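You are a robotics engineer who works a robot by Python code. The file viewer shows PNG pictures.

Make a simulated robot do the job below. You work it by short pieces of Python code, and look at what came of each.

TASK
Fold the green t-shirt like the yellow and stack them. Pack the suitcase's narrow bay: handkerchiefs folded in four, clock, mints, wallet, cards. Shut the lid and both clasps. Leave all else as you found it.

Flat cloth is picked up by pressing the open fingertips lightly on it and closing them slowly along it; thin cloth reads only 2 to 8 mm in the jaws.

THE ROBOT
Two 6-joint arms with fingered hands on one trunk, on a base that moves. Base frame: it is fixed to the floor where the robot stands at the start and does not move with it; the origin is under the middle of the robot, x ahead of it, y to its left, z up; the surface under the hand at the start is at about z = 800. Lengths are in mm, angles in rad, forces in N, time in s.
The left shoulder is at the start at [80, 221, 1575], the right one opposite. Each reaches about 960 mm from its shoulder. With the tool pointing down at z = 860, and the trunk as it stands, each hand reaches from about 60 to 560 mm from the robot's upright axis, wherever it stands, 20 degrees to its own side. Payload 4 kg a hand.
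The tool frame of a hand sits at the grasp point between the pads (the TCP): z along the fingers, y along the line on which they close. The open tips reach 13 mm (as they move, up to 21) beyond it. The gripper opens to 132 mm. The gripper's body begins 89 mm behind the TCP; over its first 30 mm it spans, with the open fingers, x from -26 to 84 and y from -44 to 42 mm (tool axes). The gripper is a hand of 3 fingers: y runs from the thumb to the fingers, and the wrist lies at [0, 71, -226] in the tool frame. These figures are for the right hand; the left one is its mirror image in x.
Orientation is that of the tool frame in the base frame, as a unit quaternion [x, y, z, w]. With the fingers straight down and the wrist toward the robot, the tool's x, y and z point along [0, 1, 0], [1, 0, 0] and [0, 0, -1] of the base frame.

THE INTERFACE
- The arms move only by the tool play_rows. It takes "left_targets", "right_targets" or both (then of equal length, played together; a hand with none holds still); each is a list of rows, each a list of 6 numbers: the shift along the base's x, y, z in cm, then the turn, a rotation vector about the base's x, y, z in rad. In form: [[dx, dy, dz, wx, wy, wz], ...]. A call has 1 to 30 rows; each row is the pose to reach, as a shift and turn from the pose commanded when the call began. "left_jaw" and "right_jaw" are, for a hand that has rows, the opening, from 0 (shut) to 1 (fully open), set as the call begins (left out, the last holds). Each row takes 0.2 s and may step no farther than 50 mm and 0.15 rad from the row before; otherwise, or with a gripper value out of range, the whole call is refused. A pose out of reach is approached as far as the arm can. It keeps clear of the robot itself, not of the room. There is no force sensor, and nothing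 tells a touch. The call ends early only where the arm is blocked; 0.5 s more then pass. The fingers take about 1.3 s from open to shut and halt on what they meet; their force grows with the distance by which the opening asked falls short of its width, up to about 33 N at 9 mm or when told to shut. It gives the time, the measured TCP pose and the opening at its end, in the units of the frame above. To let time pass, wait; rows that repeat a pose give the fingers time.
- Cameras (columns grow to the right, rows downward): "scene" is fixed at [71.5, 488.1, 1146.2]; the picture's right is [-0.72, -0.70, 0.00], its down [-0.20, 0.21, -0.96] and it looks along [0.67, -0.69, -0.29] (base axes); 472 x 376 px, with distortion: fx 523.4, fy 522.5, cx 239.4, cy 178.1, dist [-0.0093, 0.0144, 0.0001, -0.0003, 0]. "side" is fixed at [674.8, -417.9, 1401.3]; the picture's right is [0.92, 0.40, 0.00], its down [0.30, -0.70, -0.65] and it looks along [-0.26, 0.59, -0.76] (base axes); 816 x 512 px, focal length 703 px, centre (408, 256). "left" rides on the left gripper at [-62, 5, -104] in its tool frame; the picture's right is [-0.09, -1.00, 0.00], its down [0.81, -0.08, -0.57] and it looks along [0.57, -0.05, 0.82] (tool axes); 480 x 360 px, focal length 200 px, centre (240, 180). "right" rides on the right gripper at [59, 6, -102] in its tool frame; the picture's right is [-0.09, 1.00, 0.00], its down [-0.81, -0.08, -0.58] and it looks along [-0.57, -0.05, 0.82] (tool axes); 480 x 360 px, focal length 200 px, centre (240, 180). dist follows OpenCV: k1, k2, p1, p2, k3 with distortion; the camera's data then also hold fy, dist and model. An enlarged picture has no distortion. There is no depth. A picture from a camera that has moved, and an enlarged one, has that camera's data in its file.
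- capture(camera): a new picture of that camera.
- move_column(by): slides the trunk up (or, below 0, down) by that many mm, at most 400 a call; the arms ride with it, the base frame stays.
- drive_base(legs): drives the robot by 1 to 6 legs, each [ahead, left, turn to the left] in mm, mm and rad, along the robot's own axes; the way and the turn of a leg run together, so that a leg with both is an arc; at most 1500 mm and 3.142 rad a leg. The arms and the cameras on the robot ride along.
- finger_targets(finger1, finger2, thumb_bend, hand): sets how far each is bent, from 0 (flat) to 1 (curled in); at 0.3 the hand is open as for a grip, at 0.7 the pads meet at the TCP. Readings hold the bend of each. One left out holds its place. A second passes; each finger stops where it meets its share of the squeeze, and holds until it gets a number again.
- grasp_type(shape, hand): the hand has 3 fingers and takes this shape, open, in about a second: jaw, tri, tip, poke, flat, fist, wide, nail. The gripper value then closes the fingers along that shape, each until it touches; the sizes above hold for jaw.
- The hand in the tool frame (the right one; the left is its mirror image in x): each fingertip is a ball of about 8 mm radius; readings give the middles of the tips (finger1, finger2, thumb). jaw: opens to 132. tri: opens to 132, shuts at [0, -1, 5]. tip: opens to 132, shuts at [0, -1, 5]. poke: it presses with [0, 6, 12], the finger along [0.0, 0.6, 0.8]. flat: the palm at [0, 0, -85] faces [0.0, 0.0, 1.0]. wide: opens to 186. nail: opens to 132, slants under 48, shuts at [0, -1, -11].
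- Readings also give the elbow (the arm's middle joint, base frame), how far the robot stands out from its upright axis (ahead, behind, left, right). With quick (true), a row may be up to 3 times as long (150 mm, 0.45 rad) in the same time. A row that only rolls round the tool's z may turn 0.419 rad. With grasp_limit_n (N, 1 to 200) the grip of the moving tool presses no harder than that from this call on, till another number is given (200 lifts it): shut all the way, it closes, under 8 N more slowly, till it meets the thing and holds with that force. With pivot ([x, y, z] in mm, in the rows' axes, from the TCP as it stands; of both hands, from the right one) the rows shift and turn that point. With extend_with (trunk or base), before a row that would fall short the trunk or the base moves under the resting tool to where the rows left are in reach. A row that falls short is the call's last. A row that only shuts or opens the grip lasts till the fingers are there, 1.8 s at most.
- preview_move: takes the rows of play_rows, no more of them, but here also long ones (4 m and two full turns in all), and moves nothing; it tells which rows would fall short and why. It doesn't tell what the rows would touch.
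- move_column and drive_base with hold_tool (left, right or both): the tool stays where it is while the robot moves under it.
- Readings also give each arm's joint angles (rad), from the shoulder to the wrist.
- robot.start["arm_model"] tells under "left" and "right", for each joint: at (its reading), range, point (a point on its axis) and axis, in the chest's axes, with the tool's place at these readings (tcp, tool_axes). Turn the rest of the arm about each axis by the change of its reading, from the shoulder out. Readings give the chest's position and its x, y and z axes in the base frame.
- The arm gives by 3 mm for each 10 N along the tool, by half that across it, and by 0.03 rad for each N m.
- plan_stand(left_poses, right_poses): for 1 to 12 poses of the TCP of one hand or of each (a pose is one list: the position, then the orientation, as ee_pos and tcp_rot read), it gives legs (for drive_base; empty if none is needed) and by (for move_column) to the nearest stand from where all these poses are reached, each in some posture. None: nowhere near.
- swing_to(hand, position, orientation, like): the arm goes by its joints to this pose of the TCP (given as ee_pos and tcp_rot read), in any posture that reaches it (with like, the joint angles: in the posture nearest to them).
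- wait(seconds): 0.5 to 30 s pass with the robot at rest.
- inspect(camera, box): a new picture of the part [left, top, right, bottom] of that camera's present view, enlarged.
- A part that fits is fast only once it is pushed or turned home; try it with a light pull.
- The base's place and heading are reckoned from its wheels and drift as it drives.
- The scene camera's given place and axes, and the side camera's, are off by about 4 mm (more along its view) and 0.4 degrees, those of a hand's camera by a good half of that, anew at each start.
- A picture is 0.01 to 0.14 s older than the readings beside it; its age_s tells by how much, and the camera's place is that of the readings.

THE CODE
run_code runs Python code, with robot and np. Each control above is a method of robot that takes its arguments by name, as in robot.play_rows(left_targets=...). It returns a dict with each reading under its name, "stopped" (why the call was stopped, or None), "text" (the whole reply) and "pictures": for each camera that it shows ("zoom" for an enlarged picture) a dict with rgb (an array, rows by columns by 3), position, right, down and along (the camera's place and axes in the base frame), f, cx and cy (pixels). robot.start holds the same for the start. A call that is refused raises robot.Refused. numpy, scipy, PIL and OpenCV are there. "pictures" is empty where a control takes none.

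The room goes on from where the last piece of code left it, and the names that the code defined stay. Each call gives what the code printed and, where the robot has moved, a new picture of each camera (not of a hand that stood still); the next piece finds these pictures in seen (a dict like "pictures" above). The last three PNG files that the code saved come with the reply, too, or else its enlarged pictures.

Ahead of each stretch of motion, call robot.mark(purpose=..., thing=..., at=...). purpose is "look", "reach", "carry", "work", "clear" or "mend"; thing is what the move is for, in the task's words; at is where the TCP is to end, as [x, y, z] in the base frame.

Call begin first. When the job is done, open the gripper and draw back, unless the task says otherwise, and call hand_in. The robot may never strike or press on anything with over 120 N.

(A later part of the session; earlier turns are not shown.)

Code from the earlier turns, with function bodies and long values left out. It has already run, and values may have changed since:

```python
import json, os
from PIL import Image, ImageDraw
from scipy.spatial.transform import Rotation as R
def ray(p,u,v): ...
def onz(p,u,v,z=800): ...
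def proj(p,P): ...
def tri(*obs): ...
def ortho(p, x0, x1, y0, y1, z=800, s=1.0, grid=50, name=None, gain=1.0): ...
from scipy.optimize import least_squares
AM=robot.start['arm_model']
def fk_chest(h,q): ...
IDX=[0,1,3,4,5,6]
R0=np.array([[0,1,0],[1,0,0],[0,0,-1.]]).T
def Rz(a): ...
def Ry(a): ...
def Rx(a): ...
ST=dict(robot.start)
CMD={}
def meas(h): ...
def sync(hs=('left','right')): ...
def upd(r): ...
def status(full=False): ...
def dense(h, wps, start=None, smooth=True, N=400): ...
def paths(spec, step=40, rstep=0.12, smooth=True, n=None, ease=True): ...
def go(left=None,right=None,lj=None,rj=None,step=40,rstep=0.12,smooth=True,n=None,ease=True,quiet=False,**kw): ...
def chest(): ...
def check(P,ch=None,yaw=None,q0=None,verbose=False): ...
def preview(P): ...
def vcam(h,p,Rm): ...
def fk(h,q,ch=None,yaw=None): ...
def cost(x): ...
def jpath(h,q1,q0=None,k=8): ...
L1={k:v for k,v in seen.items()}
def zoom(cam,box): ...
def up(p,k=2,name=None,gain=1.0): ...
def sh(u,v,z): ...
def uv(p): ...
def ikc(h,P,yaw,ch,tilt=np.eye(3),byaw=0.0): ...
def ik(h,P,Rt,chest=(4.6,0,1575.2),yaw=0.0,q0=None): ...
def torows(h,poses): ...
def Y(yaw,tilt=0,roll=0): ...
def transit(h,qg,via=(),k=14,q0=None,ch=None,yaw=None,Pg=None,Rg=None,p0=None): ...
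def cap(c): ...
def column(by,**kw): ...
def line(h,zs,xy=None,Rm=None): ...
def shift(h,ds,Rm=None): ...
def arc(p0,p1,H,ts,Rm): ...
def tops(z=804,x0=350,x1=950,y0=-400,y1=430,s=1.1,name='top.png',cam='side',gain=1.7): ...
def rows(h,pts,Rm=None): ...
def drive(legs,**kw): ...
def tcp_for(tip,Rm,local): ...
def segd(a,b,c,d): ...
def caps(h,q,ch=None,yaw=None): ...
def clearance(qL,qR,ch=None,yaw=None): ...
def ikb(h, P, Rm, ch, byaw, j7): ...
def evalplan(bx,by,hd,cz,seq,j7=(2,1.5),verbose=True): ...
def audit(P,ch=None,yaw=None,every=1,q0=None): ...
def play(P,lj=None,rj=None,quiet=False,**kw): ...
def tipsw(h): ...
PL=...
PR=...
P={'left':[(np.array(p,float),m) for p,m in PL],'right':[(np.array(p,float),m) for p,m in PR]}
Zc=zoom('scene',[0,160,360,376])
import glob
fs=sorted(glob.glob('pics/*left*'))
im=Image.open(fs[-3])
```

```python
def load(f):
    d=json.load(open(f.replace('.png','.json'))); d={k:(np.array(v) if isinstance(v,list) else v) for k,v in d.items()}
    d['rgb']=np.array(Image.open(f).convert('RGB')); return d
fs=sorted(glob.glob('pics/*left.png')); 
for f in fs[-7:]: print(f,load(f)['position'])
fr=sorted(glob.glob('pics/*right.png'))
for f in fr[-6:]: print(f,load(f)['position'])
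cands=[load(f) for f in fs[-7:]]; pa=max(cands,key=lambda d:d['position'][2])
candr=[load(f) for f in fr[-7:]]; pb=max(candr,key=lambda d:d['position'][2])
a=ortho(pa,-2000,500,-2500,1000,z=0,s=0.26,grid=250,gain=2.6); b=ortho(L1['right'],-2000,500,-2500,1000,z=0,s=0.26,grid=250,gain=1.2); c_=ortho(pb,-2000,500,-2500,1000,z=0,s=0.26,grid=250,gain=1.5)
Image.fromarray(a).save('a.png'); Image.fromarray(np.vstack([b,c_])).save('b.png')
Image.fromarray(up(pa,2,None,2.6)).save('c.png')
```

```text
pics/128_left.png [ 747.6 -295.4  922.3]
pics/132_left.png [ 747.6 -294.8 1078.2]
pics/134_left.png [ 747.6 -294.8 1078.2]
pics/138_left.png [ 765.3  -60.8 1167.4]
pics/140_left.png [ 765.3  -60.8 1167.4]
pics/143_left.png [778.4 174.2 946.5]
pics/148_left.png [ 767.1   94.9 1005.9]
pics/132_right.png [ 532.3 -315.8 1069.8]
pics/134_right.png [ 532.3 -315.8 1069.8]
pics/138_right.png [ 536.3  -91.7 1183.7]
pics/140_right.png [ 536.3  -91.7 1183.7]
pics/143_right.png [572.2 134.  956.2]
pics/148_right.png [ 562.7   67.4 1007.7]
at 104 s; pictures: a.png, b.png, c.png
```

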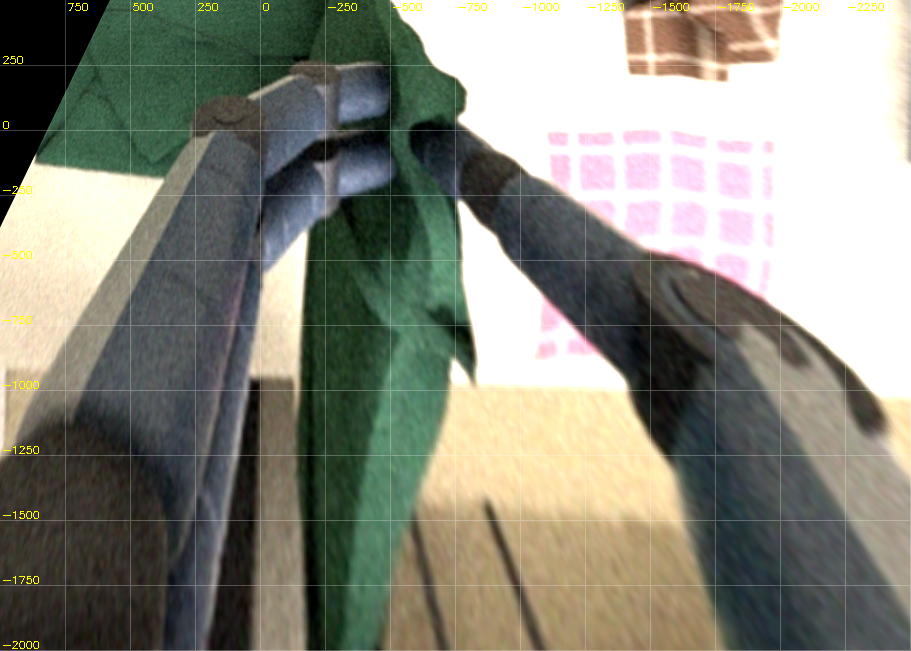

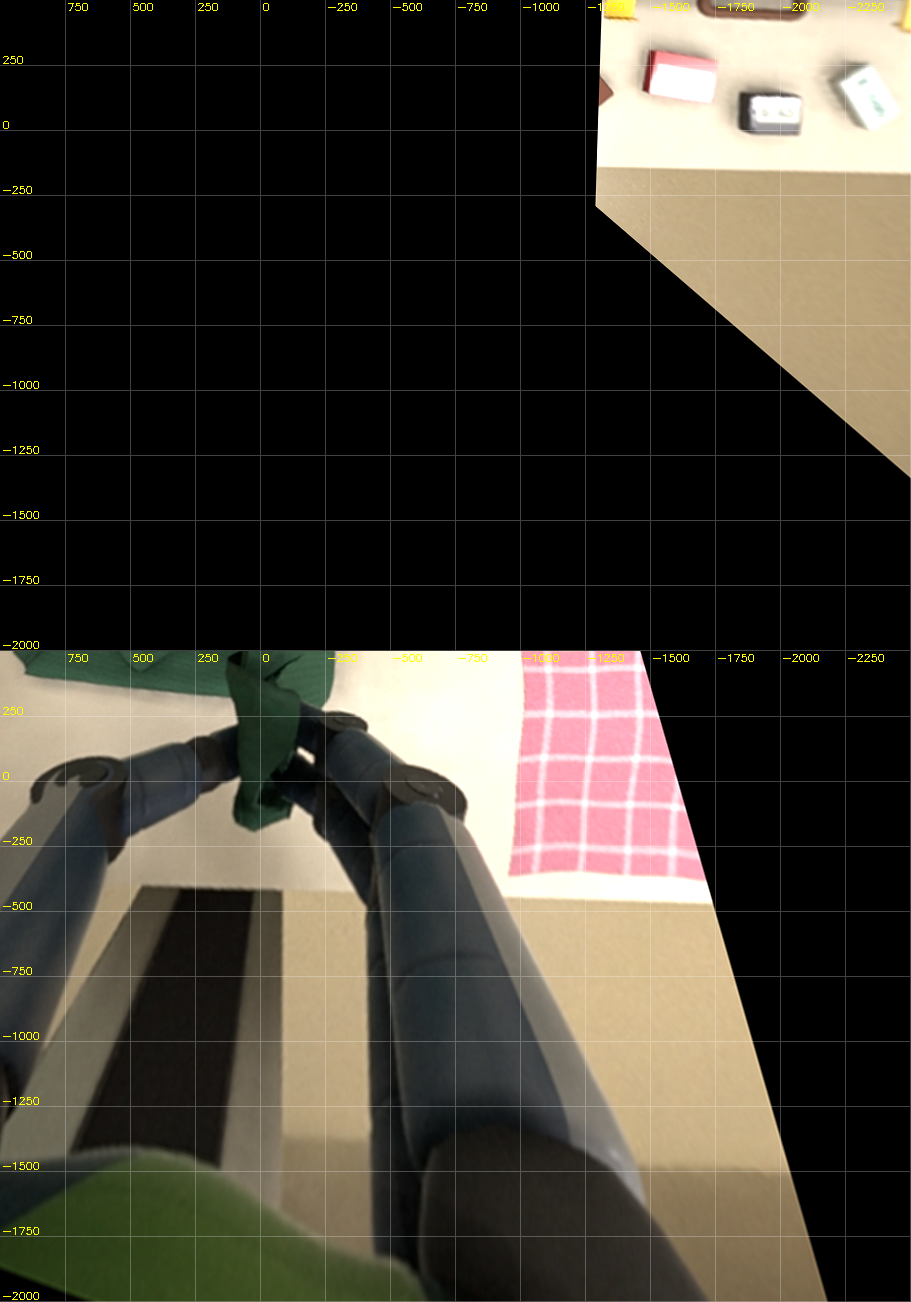

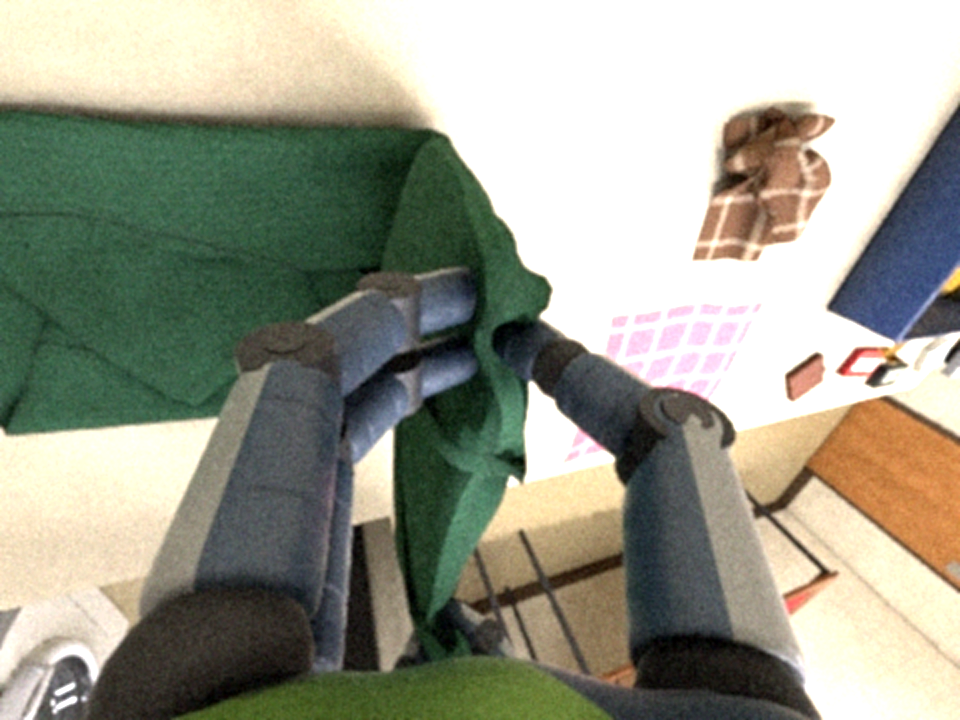

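```python
robot.mark(purpose='reach',thing='folded green t-shirt',at=[492,-66,821])
RL=Y(83,0,14); RR=Y(-96,0,14)
P=paths({'left':[([695,-20,895],Y(85,0,4)),([690,-78,860],RL)],'right':[([497,-10,895],Y(-97,0,9)),([492,-68,860],RR)]},step=35); q=audit(P,every=3)
r=play(P,lj=0.31,rj=0.31)
a=ortho(cap('left'),590,790,-180,20,z=814,s=2.4,grid=25,gain=2.4); b=ortho(cap('right'),400,600,-180,20,z=814,s=2.4,grid=25,gain=1.5)
Image.fromarray(np.hstack([a,b])).save('a.png'); print(tipsw('left').round(1),tipsw('right').round(1))
```

```text
0  l [702.  60. 905.] z[-0.  -0.1 -1. ] e0 dq0.07 low932 | r [503.  70. 905.] z[ 0.   0.1 -1. ] e0 dq0.06 low932 | (53, 'fore-neck')
3  l [693. -38. 889.] z[-0.   0.1 -1. ] e0 dq0.12 low915 | r [496. -28. 889.] z[ 0.   0.2 -1. ] e0 dq0.12 low913 | (62, 'neck-cam')
5  l [690. -78. 860.] z[ 0.   0.2 -1. ] e0 dq0.08 low881 | r [492. -68. 860.] z[-0.   0.2 -1. ] e0 dq0.07 low881 | (62, 'neck-cam')
t=105.8 base=[158.0, 1.9, -0.396] chest=[161.8, -2.3, 1540.2] stopped=None
 left p=[691.  -79.8 859.1] d=[ 1.  -1.8 -0.9] dR=0.006 w=42.0 q=[-0.17  0.21  0.    1.22  0.44 -1.28  1.93]
 right p=[491.6 -68.9 860.2] d=[-0.4 -0.9  0.2] dR=0.001 w=40.2 q=[-0.53 -0.08  0.    1.46  0.97 -1.29  1.57]
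[[ 706.4  -52.8  861.5]
 [ 682.3  -49.3  861.1]
 [ 687.3 -107.7  848.2]] [[500.9 -96.2 847.9]
 [476.7 -94.2 848.3]
 [494.1 -39.6 863.6]]
at 106 s; pictures: scene, right, left, side, a.png
```

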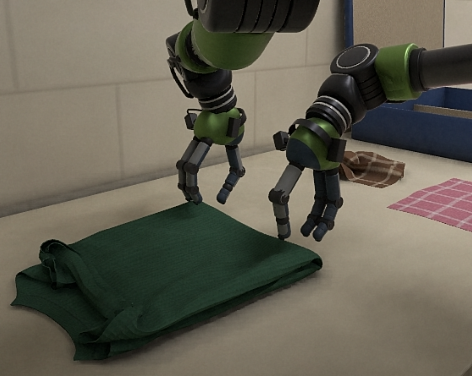

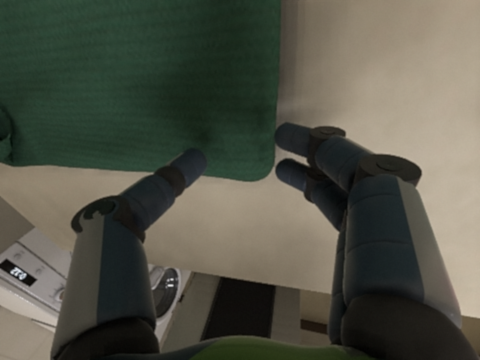

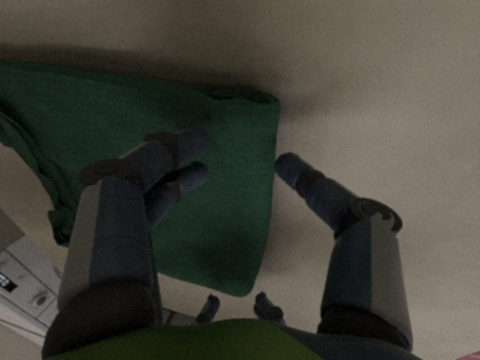

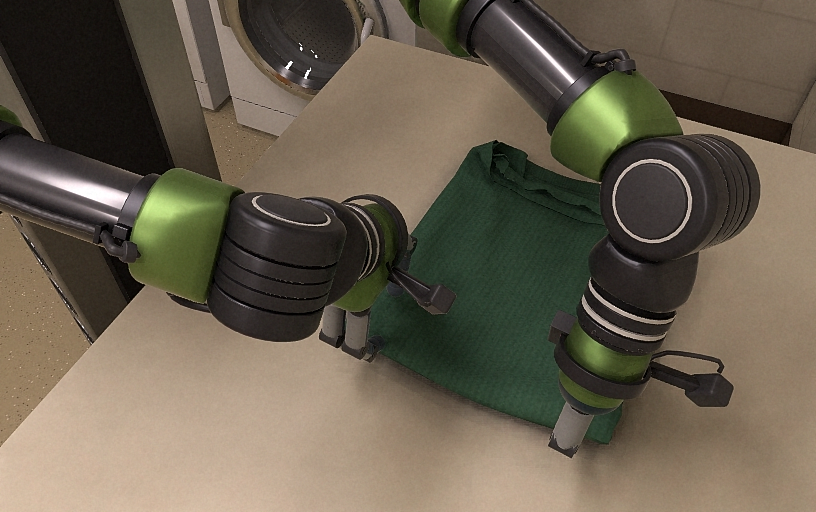

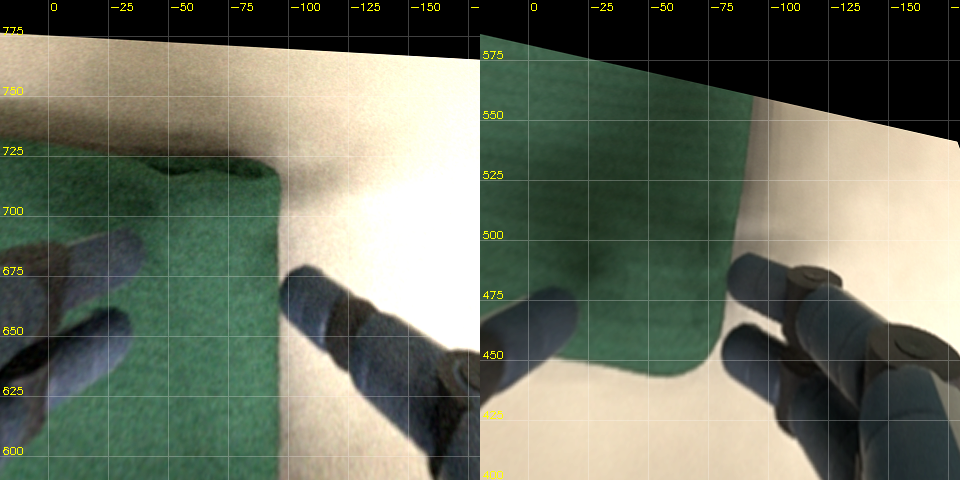

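```python
zs=[846,831,823,819.5,819]
r=play({'left':line('left',zs,(684,-76)),'right':line('right',zs,(490,-66))},quiet=True); status()
print(tipsw('left').round(1),tipsw('right').round(1))
robot.mark(purpose='carry',thing='folded green t-shirt',at=[545,-995,900])
ds=[[0,4,0],[0,8,0],[0,12,-1],[0,13,-1],[0,13,-1]]
r=play({'left':shift('left',ds),'right':shift('right',ds)},lj=0,rj=0,grasp_limit_n=7,quiet=True); status(True)
Za=zoom('left',[150,70,350,220]); Zb=zoom('right',[150,70,350,220])
Image.fromarray(np.hstack([up(Za,1,None,2.6),up(Zb,1,None,1.7)])).save('a.png')
Zc=zoom('scene',[160,170,360,330]); _=up(Zc,1.5,'b.png',2.0)
```

```text
t=107.1 base=[158.0, 1.9, -0.396] chest=[160.1, -2.0, 1540.5] stopped=None
 left p=[685.  -77.9 820.7] d=[ 1.  -1.9  1.7] dR=0.003 w=41.6 q=[-0.17  0.23  0.    1.07  0.46 -1.16  1.87]
 right p=[489.9 -66.7 820.8] d=[-0.1 -0.7  1.8] dR=0.003 w=40.2 q=[-0.54 -0.04  0.    1.3   1.   -1.21  1.47]
[[ 700.4  -50.9  823. ]
 [ 676.3  -47.4  822.5]
 [ 681.8 -105.5  811.1]] [[499.2 -92.3 809. ]
 [475.3 -91.1 810. ]
 [492.4 -37.4 824.1]]
t=108.8 base=[158.0, 1.9, -0.396] chest=[160.6, -1.7, 1540.3] stopped=None
 left p=[686.  -63.7 819.5] d=[ 2.  -0.7  1.5] dR=0.006 w=5.6 q=[-0.14  0.21  0.    1.09  0.46 -1.18  1.85]
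   tips=[[-11.7, 15.0, 7.5], [12.4, 14.6, 6.7], [-0.3, -14.3, 4.7]] bend=[0.65, 0.66, 0.68]
 right p=[490.4 -53.6 819.1] d=[ 0.4 -0.6  1.1] dR=0.004 w=9.4 q=[-0.57 -0.03  0.    1.28  1.01 -1.18  1.48]
   tips=[[12.1, 11.3, 6.1], [-11.9, 13.0, 5.9], [0.4, -17.8, 4.5]] bend=[0.68, 0.67, 0.65]
at 110 s; pictures: scene, right, left, side, a.png, b.png
```

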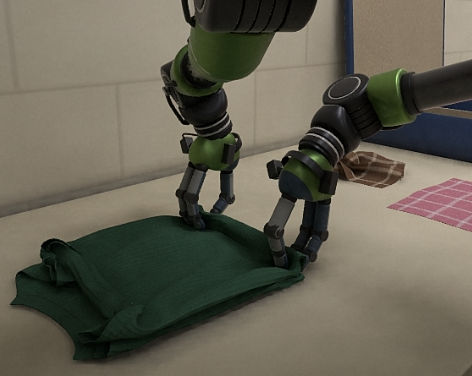

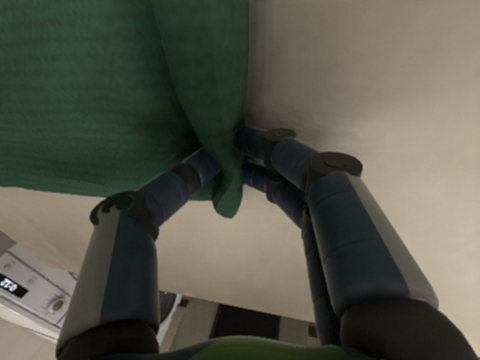

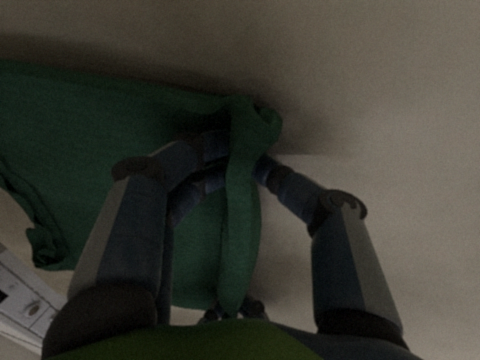

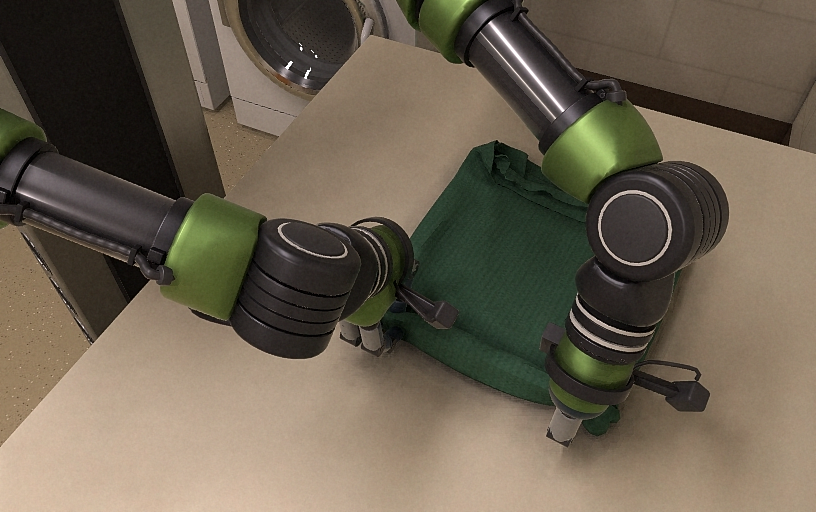

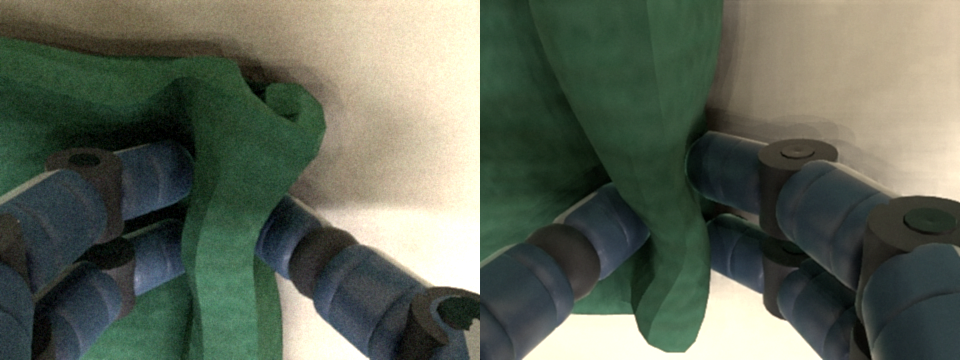

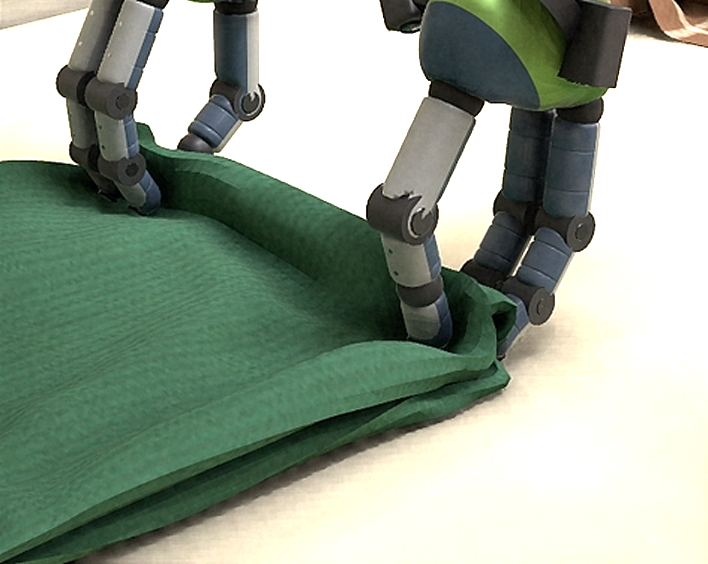

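```python
c,yw=chest(); Rb_=R.from_euler('z',yw).as_matrix()
WL=[([684,-58,880],Y(83,0,8)),([684,-40,1020],Y(83,0,-6)),([690,-50,1170],Y(83,5,-15))]
WR=[([490,-48,880],Y(-96,2,8)),([490,-30,1020],Y(-96,10,-5)),([496,-40,1170],Y(-96,18,-18))]
P1=paths({'left':WL,'right':WR},step=28,rstep=0.1)
P1={h:[CMD[h],(CMD[h][0]+[0,0,3],CMD[h][1])]+P1[h] for h in P1}
q1=audit(P1,every=4)
Cf=np.array([c[0]-3,c[1]+3,0])+Rb_@np.array([610,55,0])+[0,0,1245]; C0=np.array([593,-45,1170.]); print(Cf)
phiF=np.degrees(yw)+90+3
WL2=[];WR2=[]
for s in np.linspace(0,1,7)[1:]:
    ph=-3+(phiF)*s; Cc=C0+(Cf-C0)*s; d=Rz(ph)@np.array([97.,0,0])
    WL2.append((Cc+d,Rz((np.degrees(yw)+160-83)*s)@Y(83,5*(1-s),-15-5*s)))
    WR2.append((Cc-d,Rz(ph+3)@Y(-96,18*(1-s),-18-44*min(1,s*1.15))))
sv=dict(CMD); CMD['left']=P1['left'][-1]; CMD['right']=P1['right'][-1]
P2=paths({'left':WL2,'right':WR2},step=25,rstep=0.09); CMD.update(sv)
q2=audit(P2,every=2,q0=q1); print(q2)
```

```text
0  l [684. -63. 818.] z[ 0.   0.2 -1. ] e0 dq0.02 low839 | r [490. -53. 818.] z[-0.   0.2 -1. ] e0 dq0.02 low839 | (58, 'neck-cam')
4  l [684. -57. 888.] z[-0.   0.1 -1. ] e0 dq0.11 low914 | r [490. -47. 888.] z[ 0.   0.1 -1. ] e0 dq0.12 low914 | (62, 'neck-cam')
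8  l [684. -41. 995.] z[-0.  -0.1 -1. ] e0 dq0.07 low1023 | r [490. -31. 995.] z[ 0.1 -0.  -1. ] e0 dq0.08 low1023 | (52, 'fore-neck')
12  l [ 686.  -42. 1103.] z[ 0.  -0.2 -1. ] e0 dq0.06 low1108 | r [ 492.  -32. 1103.] z[ 0.2 -0.2 -0.9] e0 dq0.08 low1103 | (32, 'fore-neck')
15  l [ 690.  -50. 1170.] z[ 0.1 -0.3 -1. ] e0 dq0.02 low1113 | r [ 496.  -40. 1170.] z[ 0.3 -0.3 -0.9] e0 dq0.04 low1109 | (37, 'fore-neck')
[ 741.84 -182.53 1245.  ]
0  l [ 696.  -51. 1173.] z[ 0.1 -0.3 -1. ] e0 dq0.02 low1114 | r [ 501.  -49. 1173.] z[ 0.3 -0.3 -0.9] e0 dq0.06 low1110 | (42, 'fore-neck')
2  l [ 713.  -53. 1182.] z[ 0.1 -0.3 -1. ] e0 dq0.04 low1117 | r [ 521.  -81. 1182.] z[ 0.3 -0.4 -0.9] e10 dq0.11 low1111 | (60, 'fore-neck')
4  l [ 728.  -56. 1191.] z[ 0.1 -0.3 -1. ] e0 dq0.04 low1119 | r [ 543. -113. 1191.] z[ 0.4 -0.4 -0.8] e26 dq0.12 low1109 | (75, 'fore-cam')
6  l [ 742.  -59. 1201.] z[ 0.2 -0.3 -1. ] e0 dq0.05 low1121 | r [ 568. -145. 1201.] z[ 0.5 -0.5 -0.8] e34 dq0.13 low1109 | (88, 'fore-cam')
8  l [ 753.  -64. 1211.] z[ 0.2 -0.2 -1. ] e0 dq0.05 low1123 | r [ 595. -176. 1211.] z[ 0.6 -0.5 -0.7] e34 dq0.13 low1109 | (97, 'neck-cam')
10  l [ 763.  -70. 1221.] z[ 0.2 -0.2 -0.9] e0 dq0.06 low1125 | r [ 625. -207. 1221.] z[ 0.7 -0.5 -0.6] e25 dq0.13 low1112 | (97, 'neck-cam')
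12  l [ 771.  -78. 1231.] z[ 0.2 -0.2 -0.9] e0 dq0.06 low1127 | r [ 657. -235. 1231.] z[ 0.8 -0.4 -0.5] e8 dq0.12 low1116 | (95, 'neck-cam')
14  l [ 778.  -90. 1242.] z[ 0.3 -0.2 -0.9] e0 dq0.08 low1131 | r [ 695. -265. 1242.] z[ 0.8 -0.3 -0.5] e0 dq0.11 low1125 | (92, 'neck-cam')
15  l [ 779.  -93. 1245.] z[ 0.3 -0.2 -0.9] e0 dq0.04 low1132 | r [ 705. -272. 1245.] z[ 0.8 -0.3 -0.5] e0 dq0.05 low1128 | (92, 'neck-cam')
{'left': array([-0.07,  0.3 ,  0.  ,  2.15,  0.22, -1.42,  2.93]), 'right': array([-0.42,  0.27,  0.  ,  2.11, -0.08, -2.  ,  0.39])}
at 110 s; pictures: none, as the robot has not moved
```

```python
def iksoft(h,P,Rt,ch,yaw,q0,margin=0.06):
    m=AM[h]; Rc=R.from_euler('z',yaw).as_matrix()
    Pc=Rc.T@(np.array(P,float)-np.array(ch,float)); Rtc=Rc.T@Rt
    lo=np.array([m['range'][i][0] for i in IDX])+margin; hi=np.array([m['range'][i][1] for i in IDX])-margin; lo[2]=0.4
    def f(x):
        q=np.zeros(7); q[IDX]=x; p,Rr,_=fk_chest(h,q)
        return np.r_[(p-Pc)*5,20*R.from_matrix(Rr@Rtc.T).as_rotvec()]
    s=least_squares(f,np.clip(np.array(q0)[IDX],lo+1e-4,hi-1e-4),bounds=(lo,hi),max_nfev=150)
    q=np.zeros(7); q[IDX]=s.x
    return q,np.linalg.norm(s.fun[:3])/5,np.linalg.norm(s.fun[3:])/20
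def soften(W,h,q0=None,ch=None,yaw=None):
    c,yw=chest(); c=c if ch is None else ch; yw=yw if yaw is None else yaw
    q=np.array(ST[h+'_joint angles']) if q0 is None else q0; out=[]; mx=0
    for p,Rm in W:
        q,ep,er=iksoft(h,p,Rm,c,yw,q); mx=max(mx,er)
        out.append((np.array(p,float),fk(h,q,c,yw)[1] if er>0.003 else Rm))
    if mx>0.003: print('soften',h,'max lean %.0f deg'%np.degrees(mx))
    return out
WL=[([684,-58,880],Y(83,0,8)),([684,-40,1020],Y(83,0,-6)),([688,-45,1135],Y(83,5,-13))]
WR=[([490,-48,880],Y(-96,2,8)),([490,-30,1020],Y(-96,10,-5)),([494,-35,1135],Y(-96,20,-14))]
P1=paths({'left':WL,'right':WR},step=28,rstep=0.1)
P1={h:[CMD[h],(CMD[h][0]+[0,0,3],CMD[h][1])]+P1[h] for h in P1}; check(P1)
r=play(P1,lj=0,rj=0,grasp_limit_n=200,quiet=True); status(True)
r=column(45)
Zc=zoom('scene',[90,0,400,330]); _=up(Zc,1.5,'b.png',2.0)
```

```text
left rows 15 max err 0.0 max dq 0.13 q end [ 0.13  0.1   0.    2.09  0.9  -1.76  2.07]
right rows 15 max err 0.0 max dq 0.13 q end [-1.   -0.01  0.    2.28  0.19 -1.7   2.19]
t=114.5 base=[158.0, 1.9, -0.396] chest=[161.6, -1.2, 1540.2] stopped=None
 left p=[ 689.   -45.  1133.9] d=[ 1.   0.  -1.1] dR=0.008 w=4.9 q=[ 0.13  0.09  0.    2.1   0.9  -1.77  2.08]
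   tips=[[-11.4, 11.4, 4.7], [11.7, 10.6, 4.5], [0.0, -7.8, 3.5]] bend=[0.69, 0.68, 0.69]
 right p=[ 494.1  -35.2 1134.6] d=[ 0.1 -0.2 -0.4] dR=0.005 w=5.9 q=[-1.   -0.02  0.    2.28  0.19 -1.7   2.19]
   tips=[[12.2, 4.2, 4.5], [-11.5, 4.1, 6.6], [0.0, -17.3, 3.0]] bend=[0.72, 0.71, 0.64]
t=116.1 base=[158.0, 1.9, -0.396] chest=[161.8, -1.3, 1585.3] stopped=None
 left p=[ 688.7  -45.6 1178.3] d=[ 0.7 -0.6 -1.8] dR=0.008 w=4.9 q=[ 0.12  0.09  0.    2.1   0.89 -1.77  2.08]
 right p=[ 494.1  -35.3 1179.2] d=[ 0.1 -0.3 -0.9] dR=0.005 w=5.9 q=[-1.   -0.02  0.    2.28  0.19 -1.7   2.19]
at 117 s; pictures: scene, right, left, side, b.png
```

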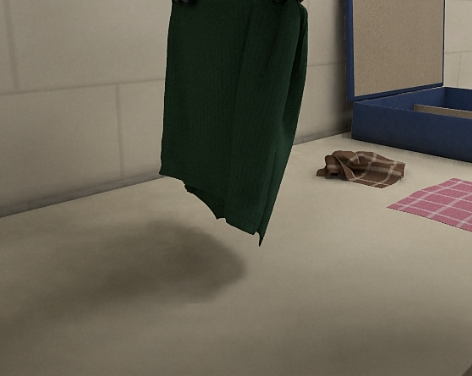

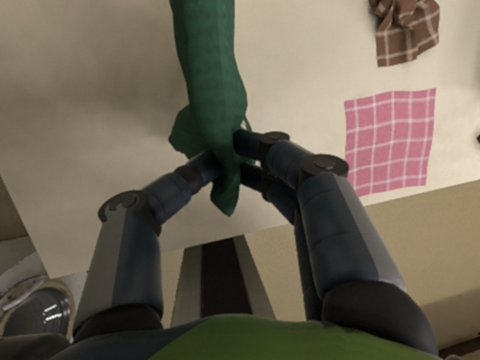

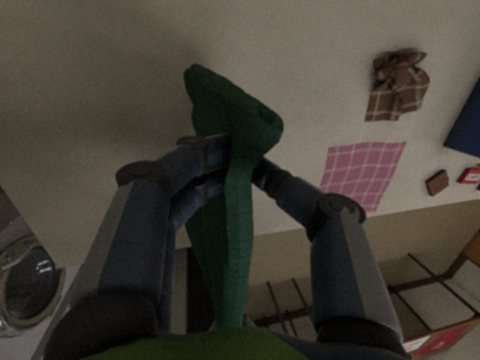

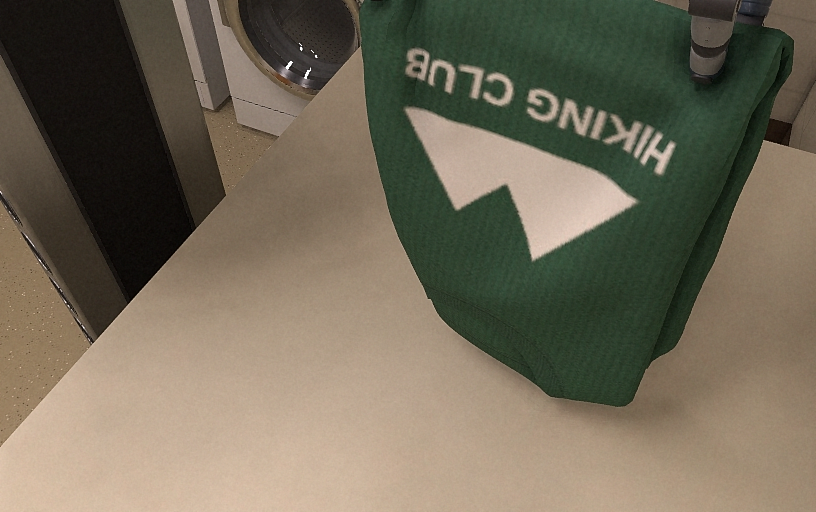

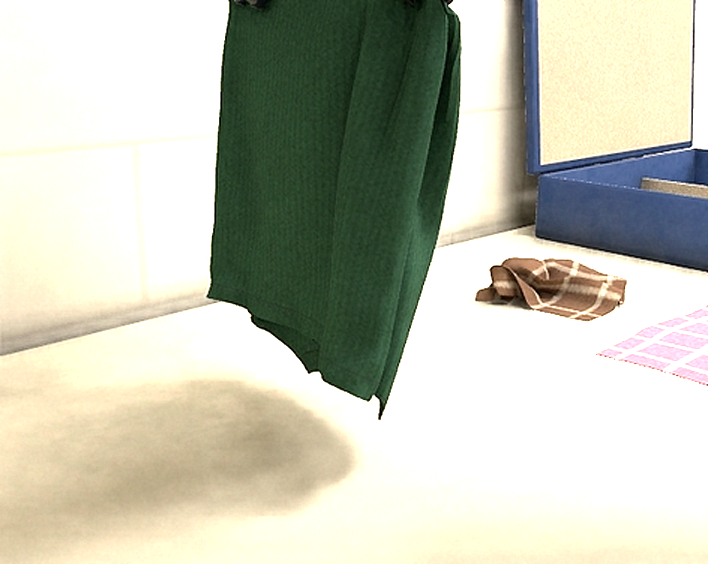

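```python
print('collar tip', tri((seen['scene'],260,246),(seen['side'],432,303)))
c,yw=chest(); Rb_=R.from_euler('z',yw).as_matrix()
Cf=np.array([158,2,0])+Rb_@np.array([610,55,0])+[0,0,1278]; C0=(CMD['left'][0]+CMD['right'][0])/2
phiF=np.degrees(yw)+90+3
WL2=[];WR2=[]
for s in np.linspace(0,1,9)[1:]:
    ph=-3+(phiF)*s; Cc=C0+(Cf-C0)*s; d=Rz(ph)@np.array([97.,0,0])
    WL2.append((Cc+d,Rz((np.degrees(yw)+160-83)*s)@Y(83,5*(1-s),-13-7*s)))
    WR2.append((Cc-d,Rz(ph+3)@Y(-96,20*(1-s)+14*np.sin(np.pi*s),-14-50*min(1,s*1.1))))
WR2=soften(WR2,'right'); WL2=soften(WL2,'left')
P2=paths({'left':WL2,'right':WR2},step=25,rstep=0.09); q2=audit(P2,every=3); print(q2); preview(P2)
```

```text
collar tip (array([530.83, -25.68, 834.58]), [0.2, 0.2])
soften right max lean 3 deg
0  l [ 693.  -46. 1183.] z[ 0.1 -0.2 -1. ] e0 dq0.02 low1155 | r [ 498.  -43. 1183.] z[ 0.4 -0.2 -0.9] e0 dq0.07 low1148 | (43, 'fore-neck')
3  l [ 714.  -49. 1198.] z[ 0.1 -0.2 -1. ] e0 dq0.04 low1158 | r [ 523.  -82. 1198.] z[ 0.5 -0.3 -0.8] e0 dq0.11 low1148 | (70, 'fore-cam')
6  l [ 733.  -53. 1213.] z[ 0.1 -0.2 -1. ] e0 dq0.04 low1160 | r [ 551. -122. 1213.] z[ 0.6 -0.3 -0.8] e0 dq0.12 low1149 | (89, 'fore-cam')
9  l [ 749.  -59. 1229.] z[ 0.2 -0.2 -1. ] e0 dq0.05 low1163 | r [ 585. -163. 1229.] z[ 0.7 -0.3 -0.7] e0 dq0.12 low1149 | (111, 'fore-cam')
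12  l [ 763.  -69. 1248.] z[ 0.2 -0.2 -1. ] e0 dq0.06 low1166 | r [ 627. -207. 1248.] z[ 0.8 -0.3 -0.5] e0 dq0.11 low1152 | (114, 'neck-cam')
15  l [ 775.  -83. 1268.] z[ 0.3 -0.2 -0.9] e0 dq0.07 low1170 | r [ 678. -251. 1268.] z[ 0.8 -0.3 -0.5] e0 dq0.08 low1160 | (102, 'neck-cam')
17  l [ 780.  -92. 1278.] z[ 0.3 -0.2 -0.9] e0 dq0.04 low1173 | r [ 705. -271. 1278.] z[ 0.8 -0.3 -0.4] e0 dq0.03 low1167 | (94, 'neck-cam')
{'left': array([-0.07,  0.27,  0.  ,  2.14,  0.22, -1.39,  2.93]), 'right': array([-0.43,  0.23,  0.  ,  2.11, -0.09, -1.92,  0.39])}
every row is in reach
left fingertips at the last pose, as now bent (base frame): [[782.0, -78.0, 1269.0], [766.0, -96.0, 1268.0], [787.0, -99.0, 1277.0]]
right fingertips at the last pose, as now bent (base frame): [[715.0, -263.0, 1280.0], [707.0, -286.0, 1278.0], [701.0, -269.0, 1261.0]]
at 117 s; pictures: scene, side
```

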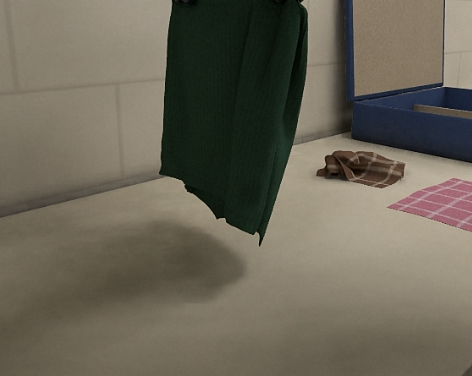

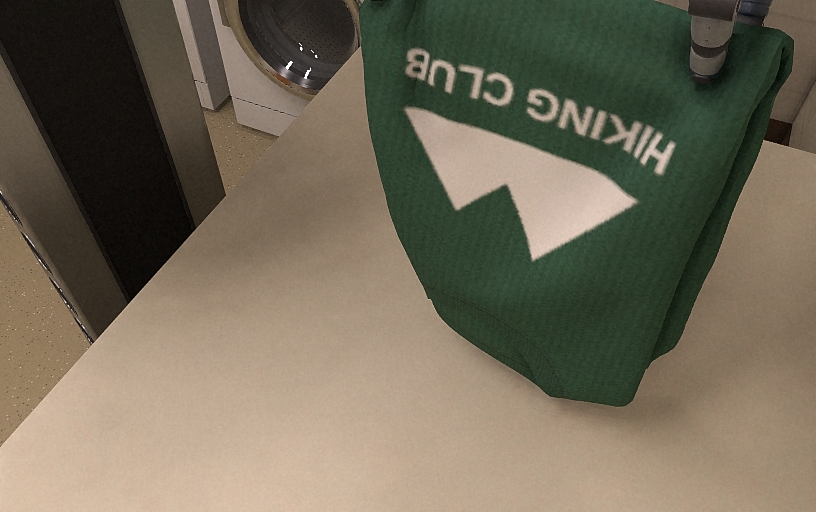

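```python
r=play(P2)
def leg(b0,b1):
    th=b1[2]-b0[2]; d=R.from_euler('z',-b0[2]).as_matrix()[:2,:2]@(np.array(b1[:2])-np.array(b0[:2]))
    V=np.eye(2) if abs(th)<1e-6 else np.array([[np.sin(th),-(1-np.cos(th))],[1-np.cos(th),np.sin(th)]])/th
    a=np.linalg.solve(V,d); return [float(a[0]),float(a[1]),float(th)]
def base(): b=ST['robot x, y, heading']; return np.array([b[0],b[1],b[2]])
b1=np.array([40,-300,np.radians(-2)]); b2=np.array([25,-1045,np.radians(-2)])
legs=[leg(base(),b1),leg(b1,b2)]; print(legs)
r=drive(legs); print(r['stopped'])
```

```text
t=120.7 base=[158.0, 1.9, -0.396] chest=[162.8, -2.4, 1585.3] stopped=None
 left p=[ 780.3  -94.  1276.4] d=[ 0.8 -1.6 -1.6] dR=0.005 w=4.9 q=[-0.07  0.27  0.    2.16  0.21 -1.39  2.93]
 right p=[ 704.6 -272.  1277.7] d=[-0.3 -0.6 -0.3] dR=0.003 w=5.9 q=[-0.44  0.22  0.    2.13 -0.1  -1.93  0.4 ]
[[-51.00516302610884, -321.8931475334146, 0.36109341496011343], [11.009262638076786, -745.0696585797639, 0.0]]
t=127.1 base=[29.0, -1036.2, -0.021] chest=[33.0, -1031.0, 1585.3] stopped=None
 left p=[ 641.3 -890.  1276.2] d=[ 1.3 -1.2 -1.6] dR=0.005 w=4.9 q=[-0.07  0.27  0.    2.15  0.22 -1.4   2.93]
 right p=[  636.4 -1083.8  1277.7] d=[-0.1 -0.6 -0.3] dR=0.001 w=5.9 q=[-0.44  0.22  0.    2.13 -0.1  -1.93  0.4 ]
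None
at 127 s; pictures: scene, right, left, side
```

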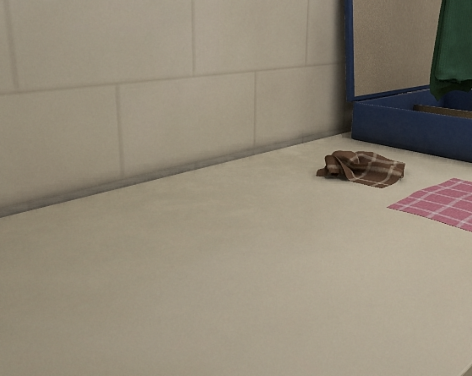

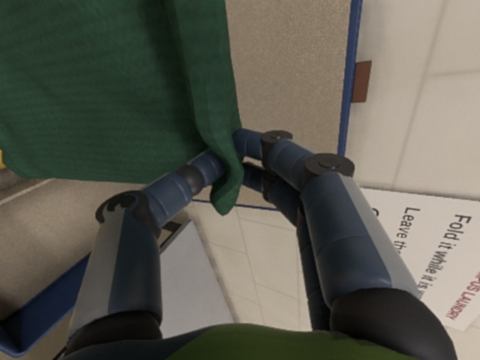

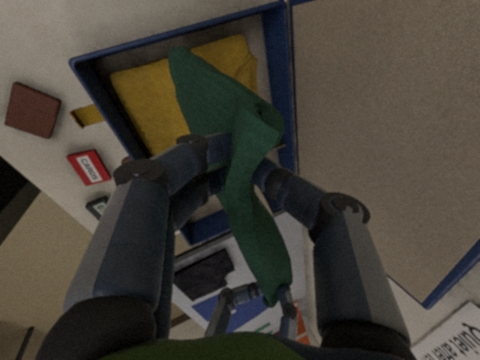

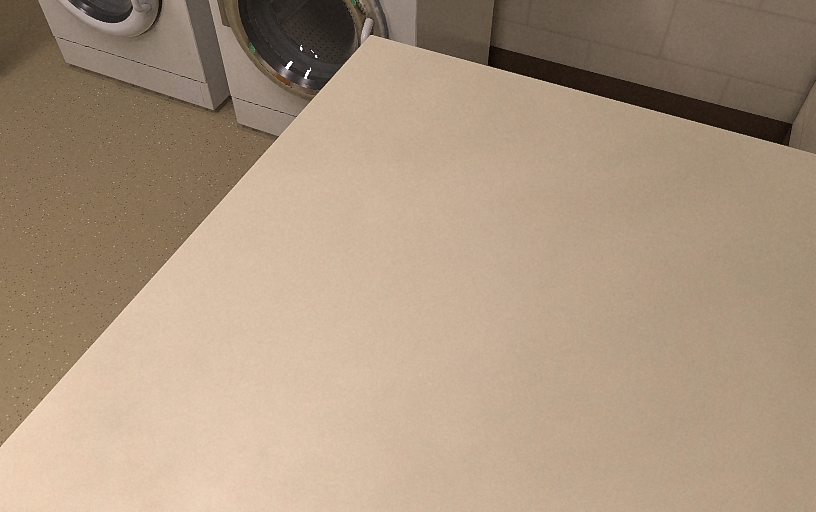

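```python
C1=dict(seen)
Za=zoom('left',[50,0,330,210]); _=up(Za,2,'a.png',2.3)
a=ortho(Za,450,950,-1250,-780,z=910,s=1.2,grid=50,gain=2.3); b=ortho(Za,450,950,-1250,-780,z=825,s=1.2,grid=50,gain=2.3)
Image.fromarray(np.hstack([a,b])).save('b.png')
Zs=zoom('scene',[340,0,472,150]); _=up(Zs,1.5,'c.png',2)
```

```text
at 128 s; pictures: a.png, b.png, c.png
```

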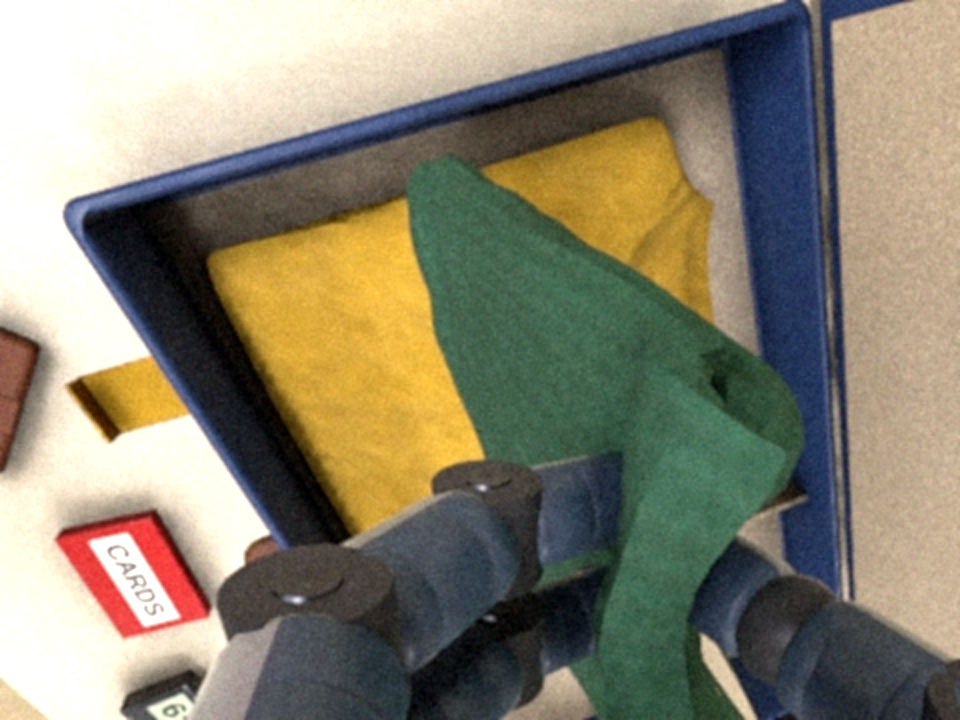

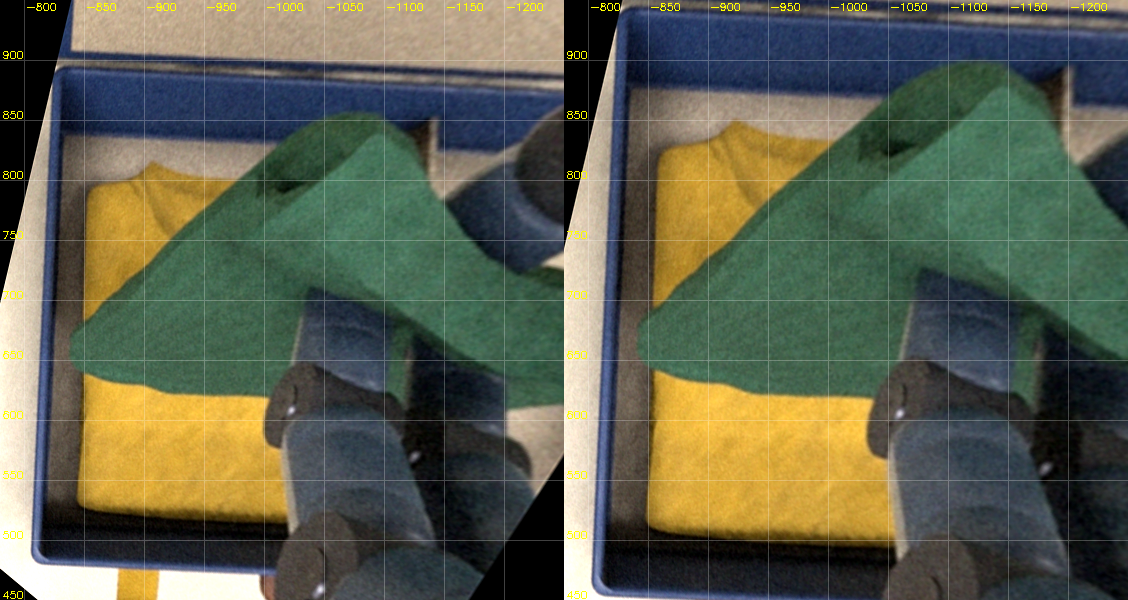

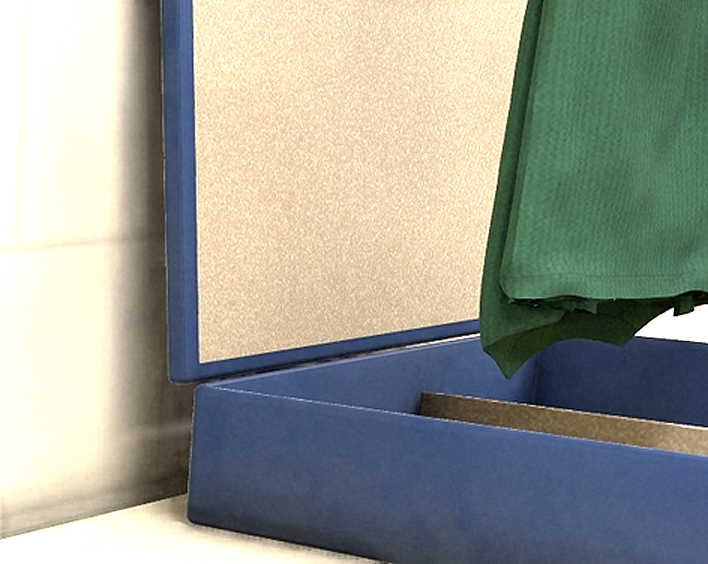

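```python
L1r=dict(L1['right']); L1r['position']=np.array(L1r['position'])+[-6,12,0]
print('lid top right',tri((C1['left'],425,306),(L1r,350,227)))
for z in (1310,1320,1330): print(z,onz(C1['left'],425,306,z))
def pair(xc,yc,z,tl,tr,yl=158,half=97,rot=-2.2):
    d=Rz(rot)@np.array([0,half,0.]); Cc=np.array([xc,yc,z],float)
    return (Cc+d,Ry(-tl)@Y(yl)),(Cc-d,Ry(-tr)@Y(-5))
print(R.from_matrix(CMD['left'][1]@R0.T).as_euler('zyx',degrees=True),R.from_matrix(CMD['right'][1]@R0.T).as_euler('zyx',degrees=True))
K=[pair(740,-991,1270,22,60),pair(835,-995,1235,25,56),pair(850,-996,1172,25,52),pair(822,-995,1155,24,50),pair(770,-993,1108,22,47),pair(700,-990,1040,18,42)]
WL=soften([k[0] for k in K],'left'); WR=soften([k[1] for k in K],'right')
P=paths({'left':WL,'right':WR},step=20,rstep=0.08); q=audit(P,every=3); preview(P)
```

```text
lid top right (array([  925.95, -1394.39,  1316.09]), [2.3, 2.3])
1310 [  968.4  -1478.19  1310.  ]
1320 [  914.11 -1374.63  1320.  ]
1330 [  859.82 -1271.07  1330.  ]
[157.98 -19.37  -5.09] [ -1.79 -63.94   3.78]
0  l [ 652. -889. 1278.] z[ 0.3 -0.1 -0.9] e0 dq0.05 low1176 | r [  648. -1084.  1278.] z[ 0.9  0.  -0.4] e0 dq0.05 low1170 | (92, 'neck-cam')
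3  l [ 711. -892. 1274.] z[ 0.4 -0.  -0.9] e0 dq0.07 low1193 | r [  704. -1086.  1274.] z[ 0.9  0.  -0.5] e0 dq0.07 low1191 | (82, 'neck-cam')
6  l [ 769. -895. 1266.] z[ 0.4  0.  -0.9] e0 dq0.07 low1214 | r [  761. -1089.  1266.] z[ 0.9  0.  -0.5] e0 dq0.08 low1218 | (75, 'wrist-wrist')
9  l [ 825. -897. 1247.] z[ 0.4 -0.  -0.9] e0 dq0.08 low1235 | r [  817. -1091.  1247.] z[ 0.8  0.  -0.5] e0 dq0.10 low1224 | (72, 'neck-cam')
12  l [ 851. -899. 1197.] z[ 0.4  0.  -0.9] e0 dq0.06 low1209 | r [  843. -1093.  1197.] z[ 0.8  0.  -0.6] e0 dq0.07 low1178 | (69, 'neck-cam')
15  l [ 825. -898. 1155.] z[ 0.4  0.  -0.9] e0 dq0.07 low1168 | r [  818. -1092.  1155.] z[ 0.8  0.  -0.6] e0 dq0.07 low1140 | (67, 'neck-cam')
18  l [ 781. -896. 1115.] z[ 0.4  0.  -0.9] e0 dq0.04 low1130 | r [  774. -1090.  1115.] z[ 0.7  0.  -0.7] e0 dq0.04 low1104 | (66, 'neck-cam')
21  l [ 739. -895. 1075.] z[ 0.3  0.  -0.9] e0 dq0.03 low1091 | r [  731. -1088.  1075.] z[ 0.7  0.  -0.7] e0 dq0.03 low1066 | (66, 'neck-cam')
24  l [ 704. -893. 1040.] z[ 0.3  0.  -1. ] e0 dq0.02 low1058 | r [  696. -1087.  1040.] z[ 0.7  0.  -0.7] e0 dq0.01 low1035 | (66, 'neck-cam')
every row is in reach
left fingertips at the last pose, as now bent (base frame): [[701.0, -880.0, 1032.0], [692.0, -903.0, 1030.0], [712.0, -899.0, 1039.0]]
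right fingertips at the last pose, as now bent (base frame): [[703.0, -1078.0, 1039.0], [701.0, -1102.0, 1038.0], [686.0, -1088.0, 1027.0]]
at 128 s; pictures: scene, side
```

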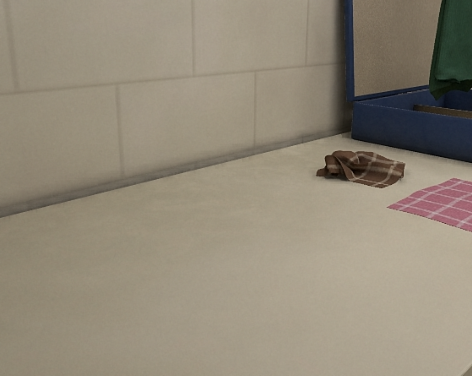

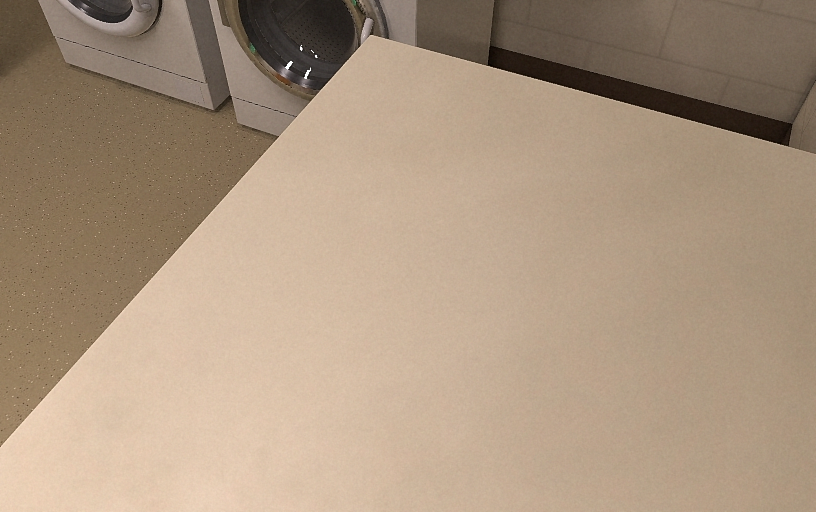

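```python
K=[pair(740,-991,1272,22,60),pair(825,-995,1240,25,56),pair(842,-996,1186,25,52)]
P=paths({'left':[k[0] for k in K],'right':[k[1] for k in K]},step=20,rstep=0.08)
r=play(P)
Zs=zoom('scene',[340,0,472,150]); _=up(Zs,1.5,'c.png',2)
Za=zoom('left',[80,0,360,210]); _=up(Za,2,'a.png',2.3)
```

```text
t=131.8 base=[29.1, -1036.3, -0.021] chest=[35.3, -1033.3, 1585.3] stopped=None
 left p=[ 846.9 -902.4 1184.2] d=[ 1.2 -3.3 -1.8] dR=0.007 w=4.9 q=[-0.09  0.59  0.    1.29  0.21 -0.79  2.74]
 right p=[  838.1 -1095.4  1185.3] d=[-0.2 -2.5 -0.7] dR=0.004 w=5.9 q=[-0.27  0.71  0.    1.13  0.   -1.62  0.32]
at 132 s; pictures: scene, right, left, side, c.png, a.png
```

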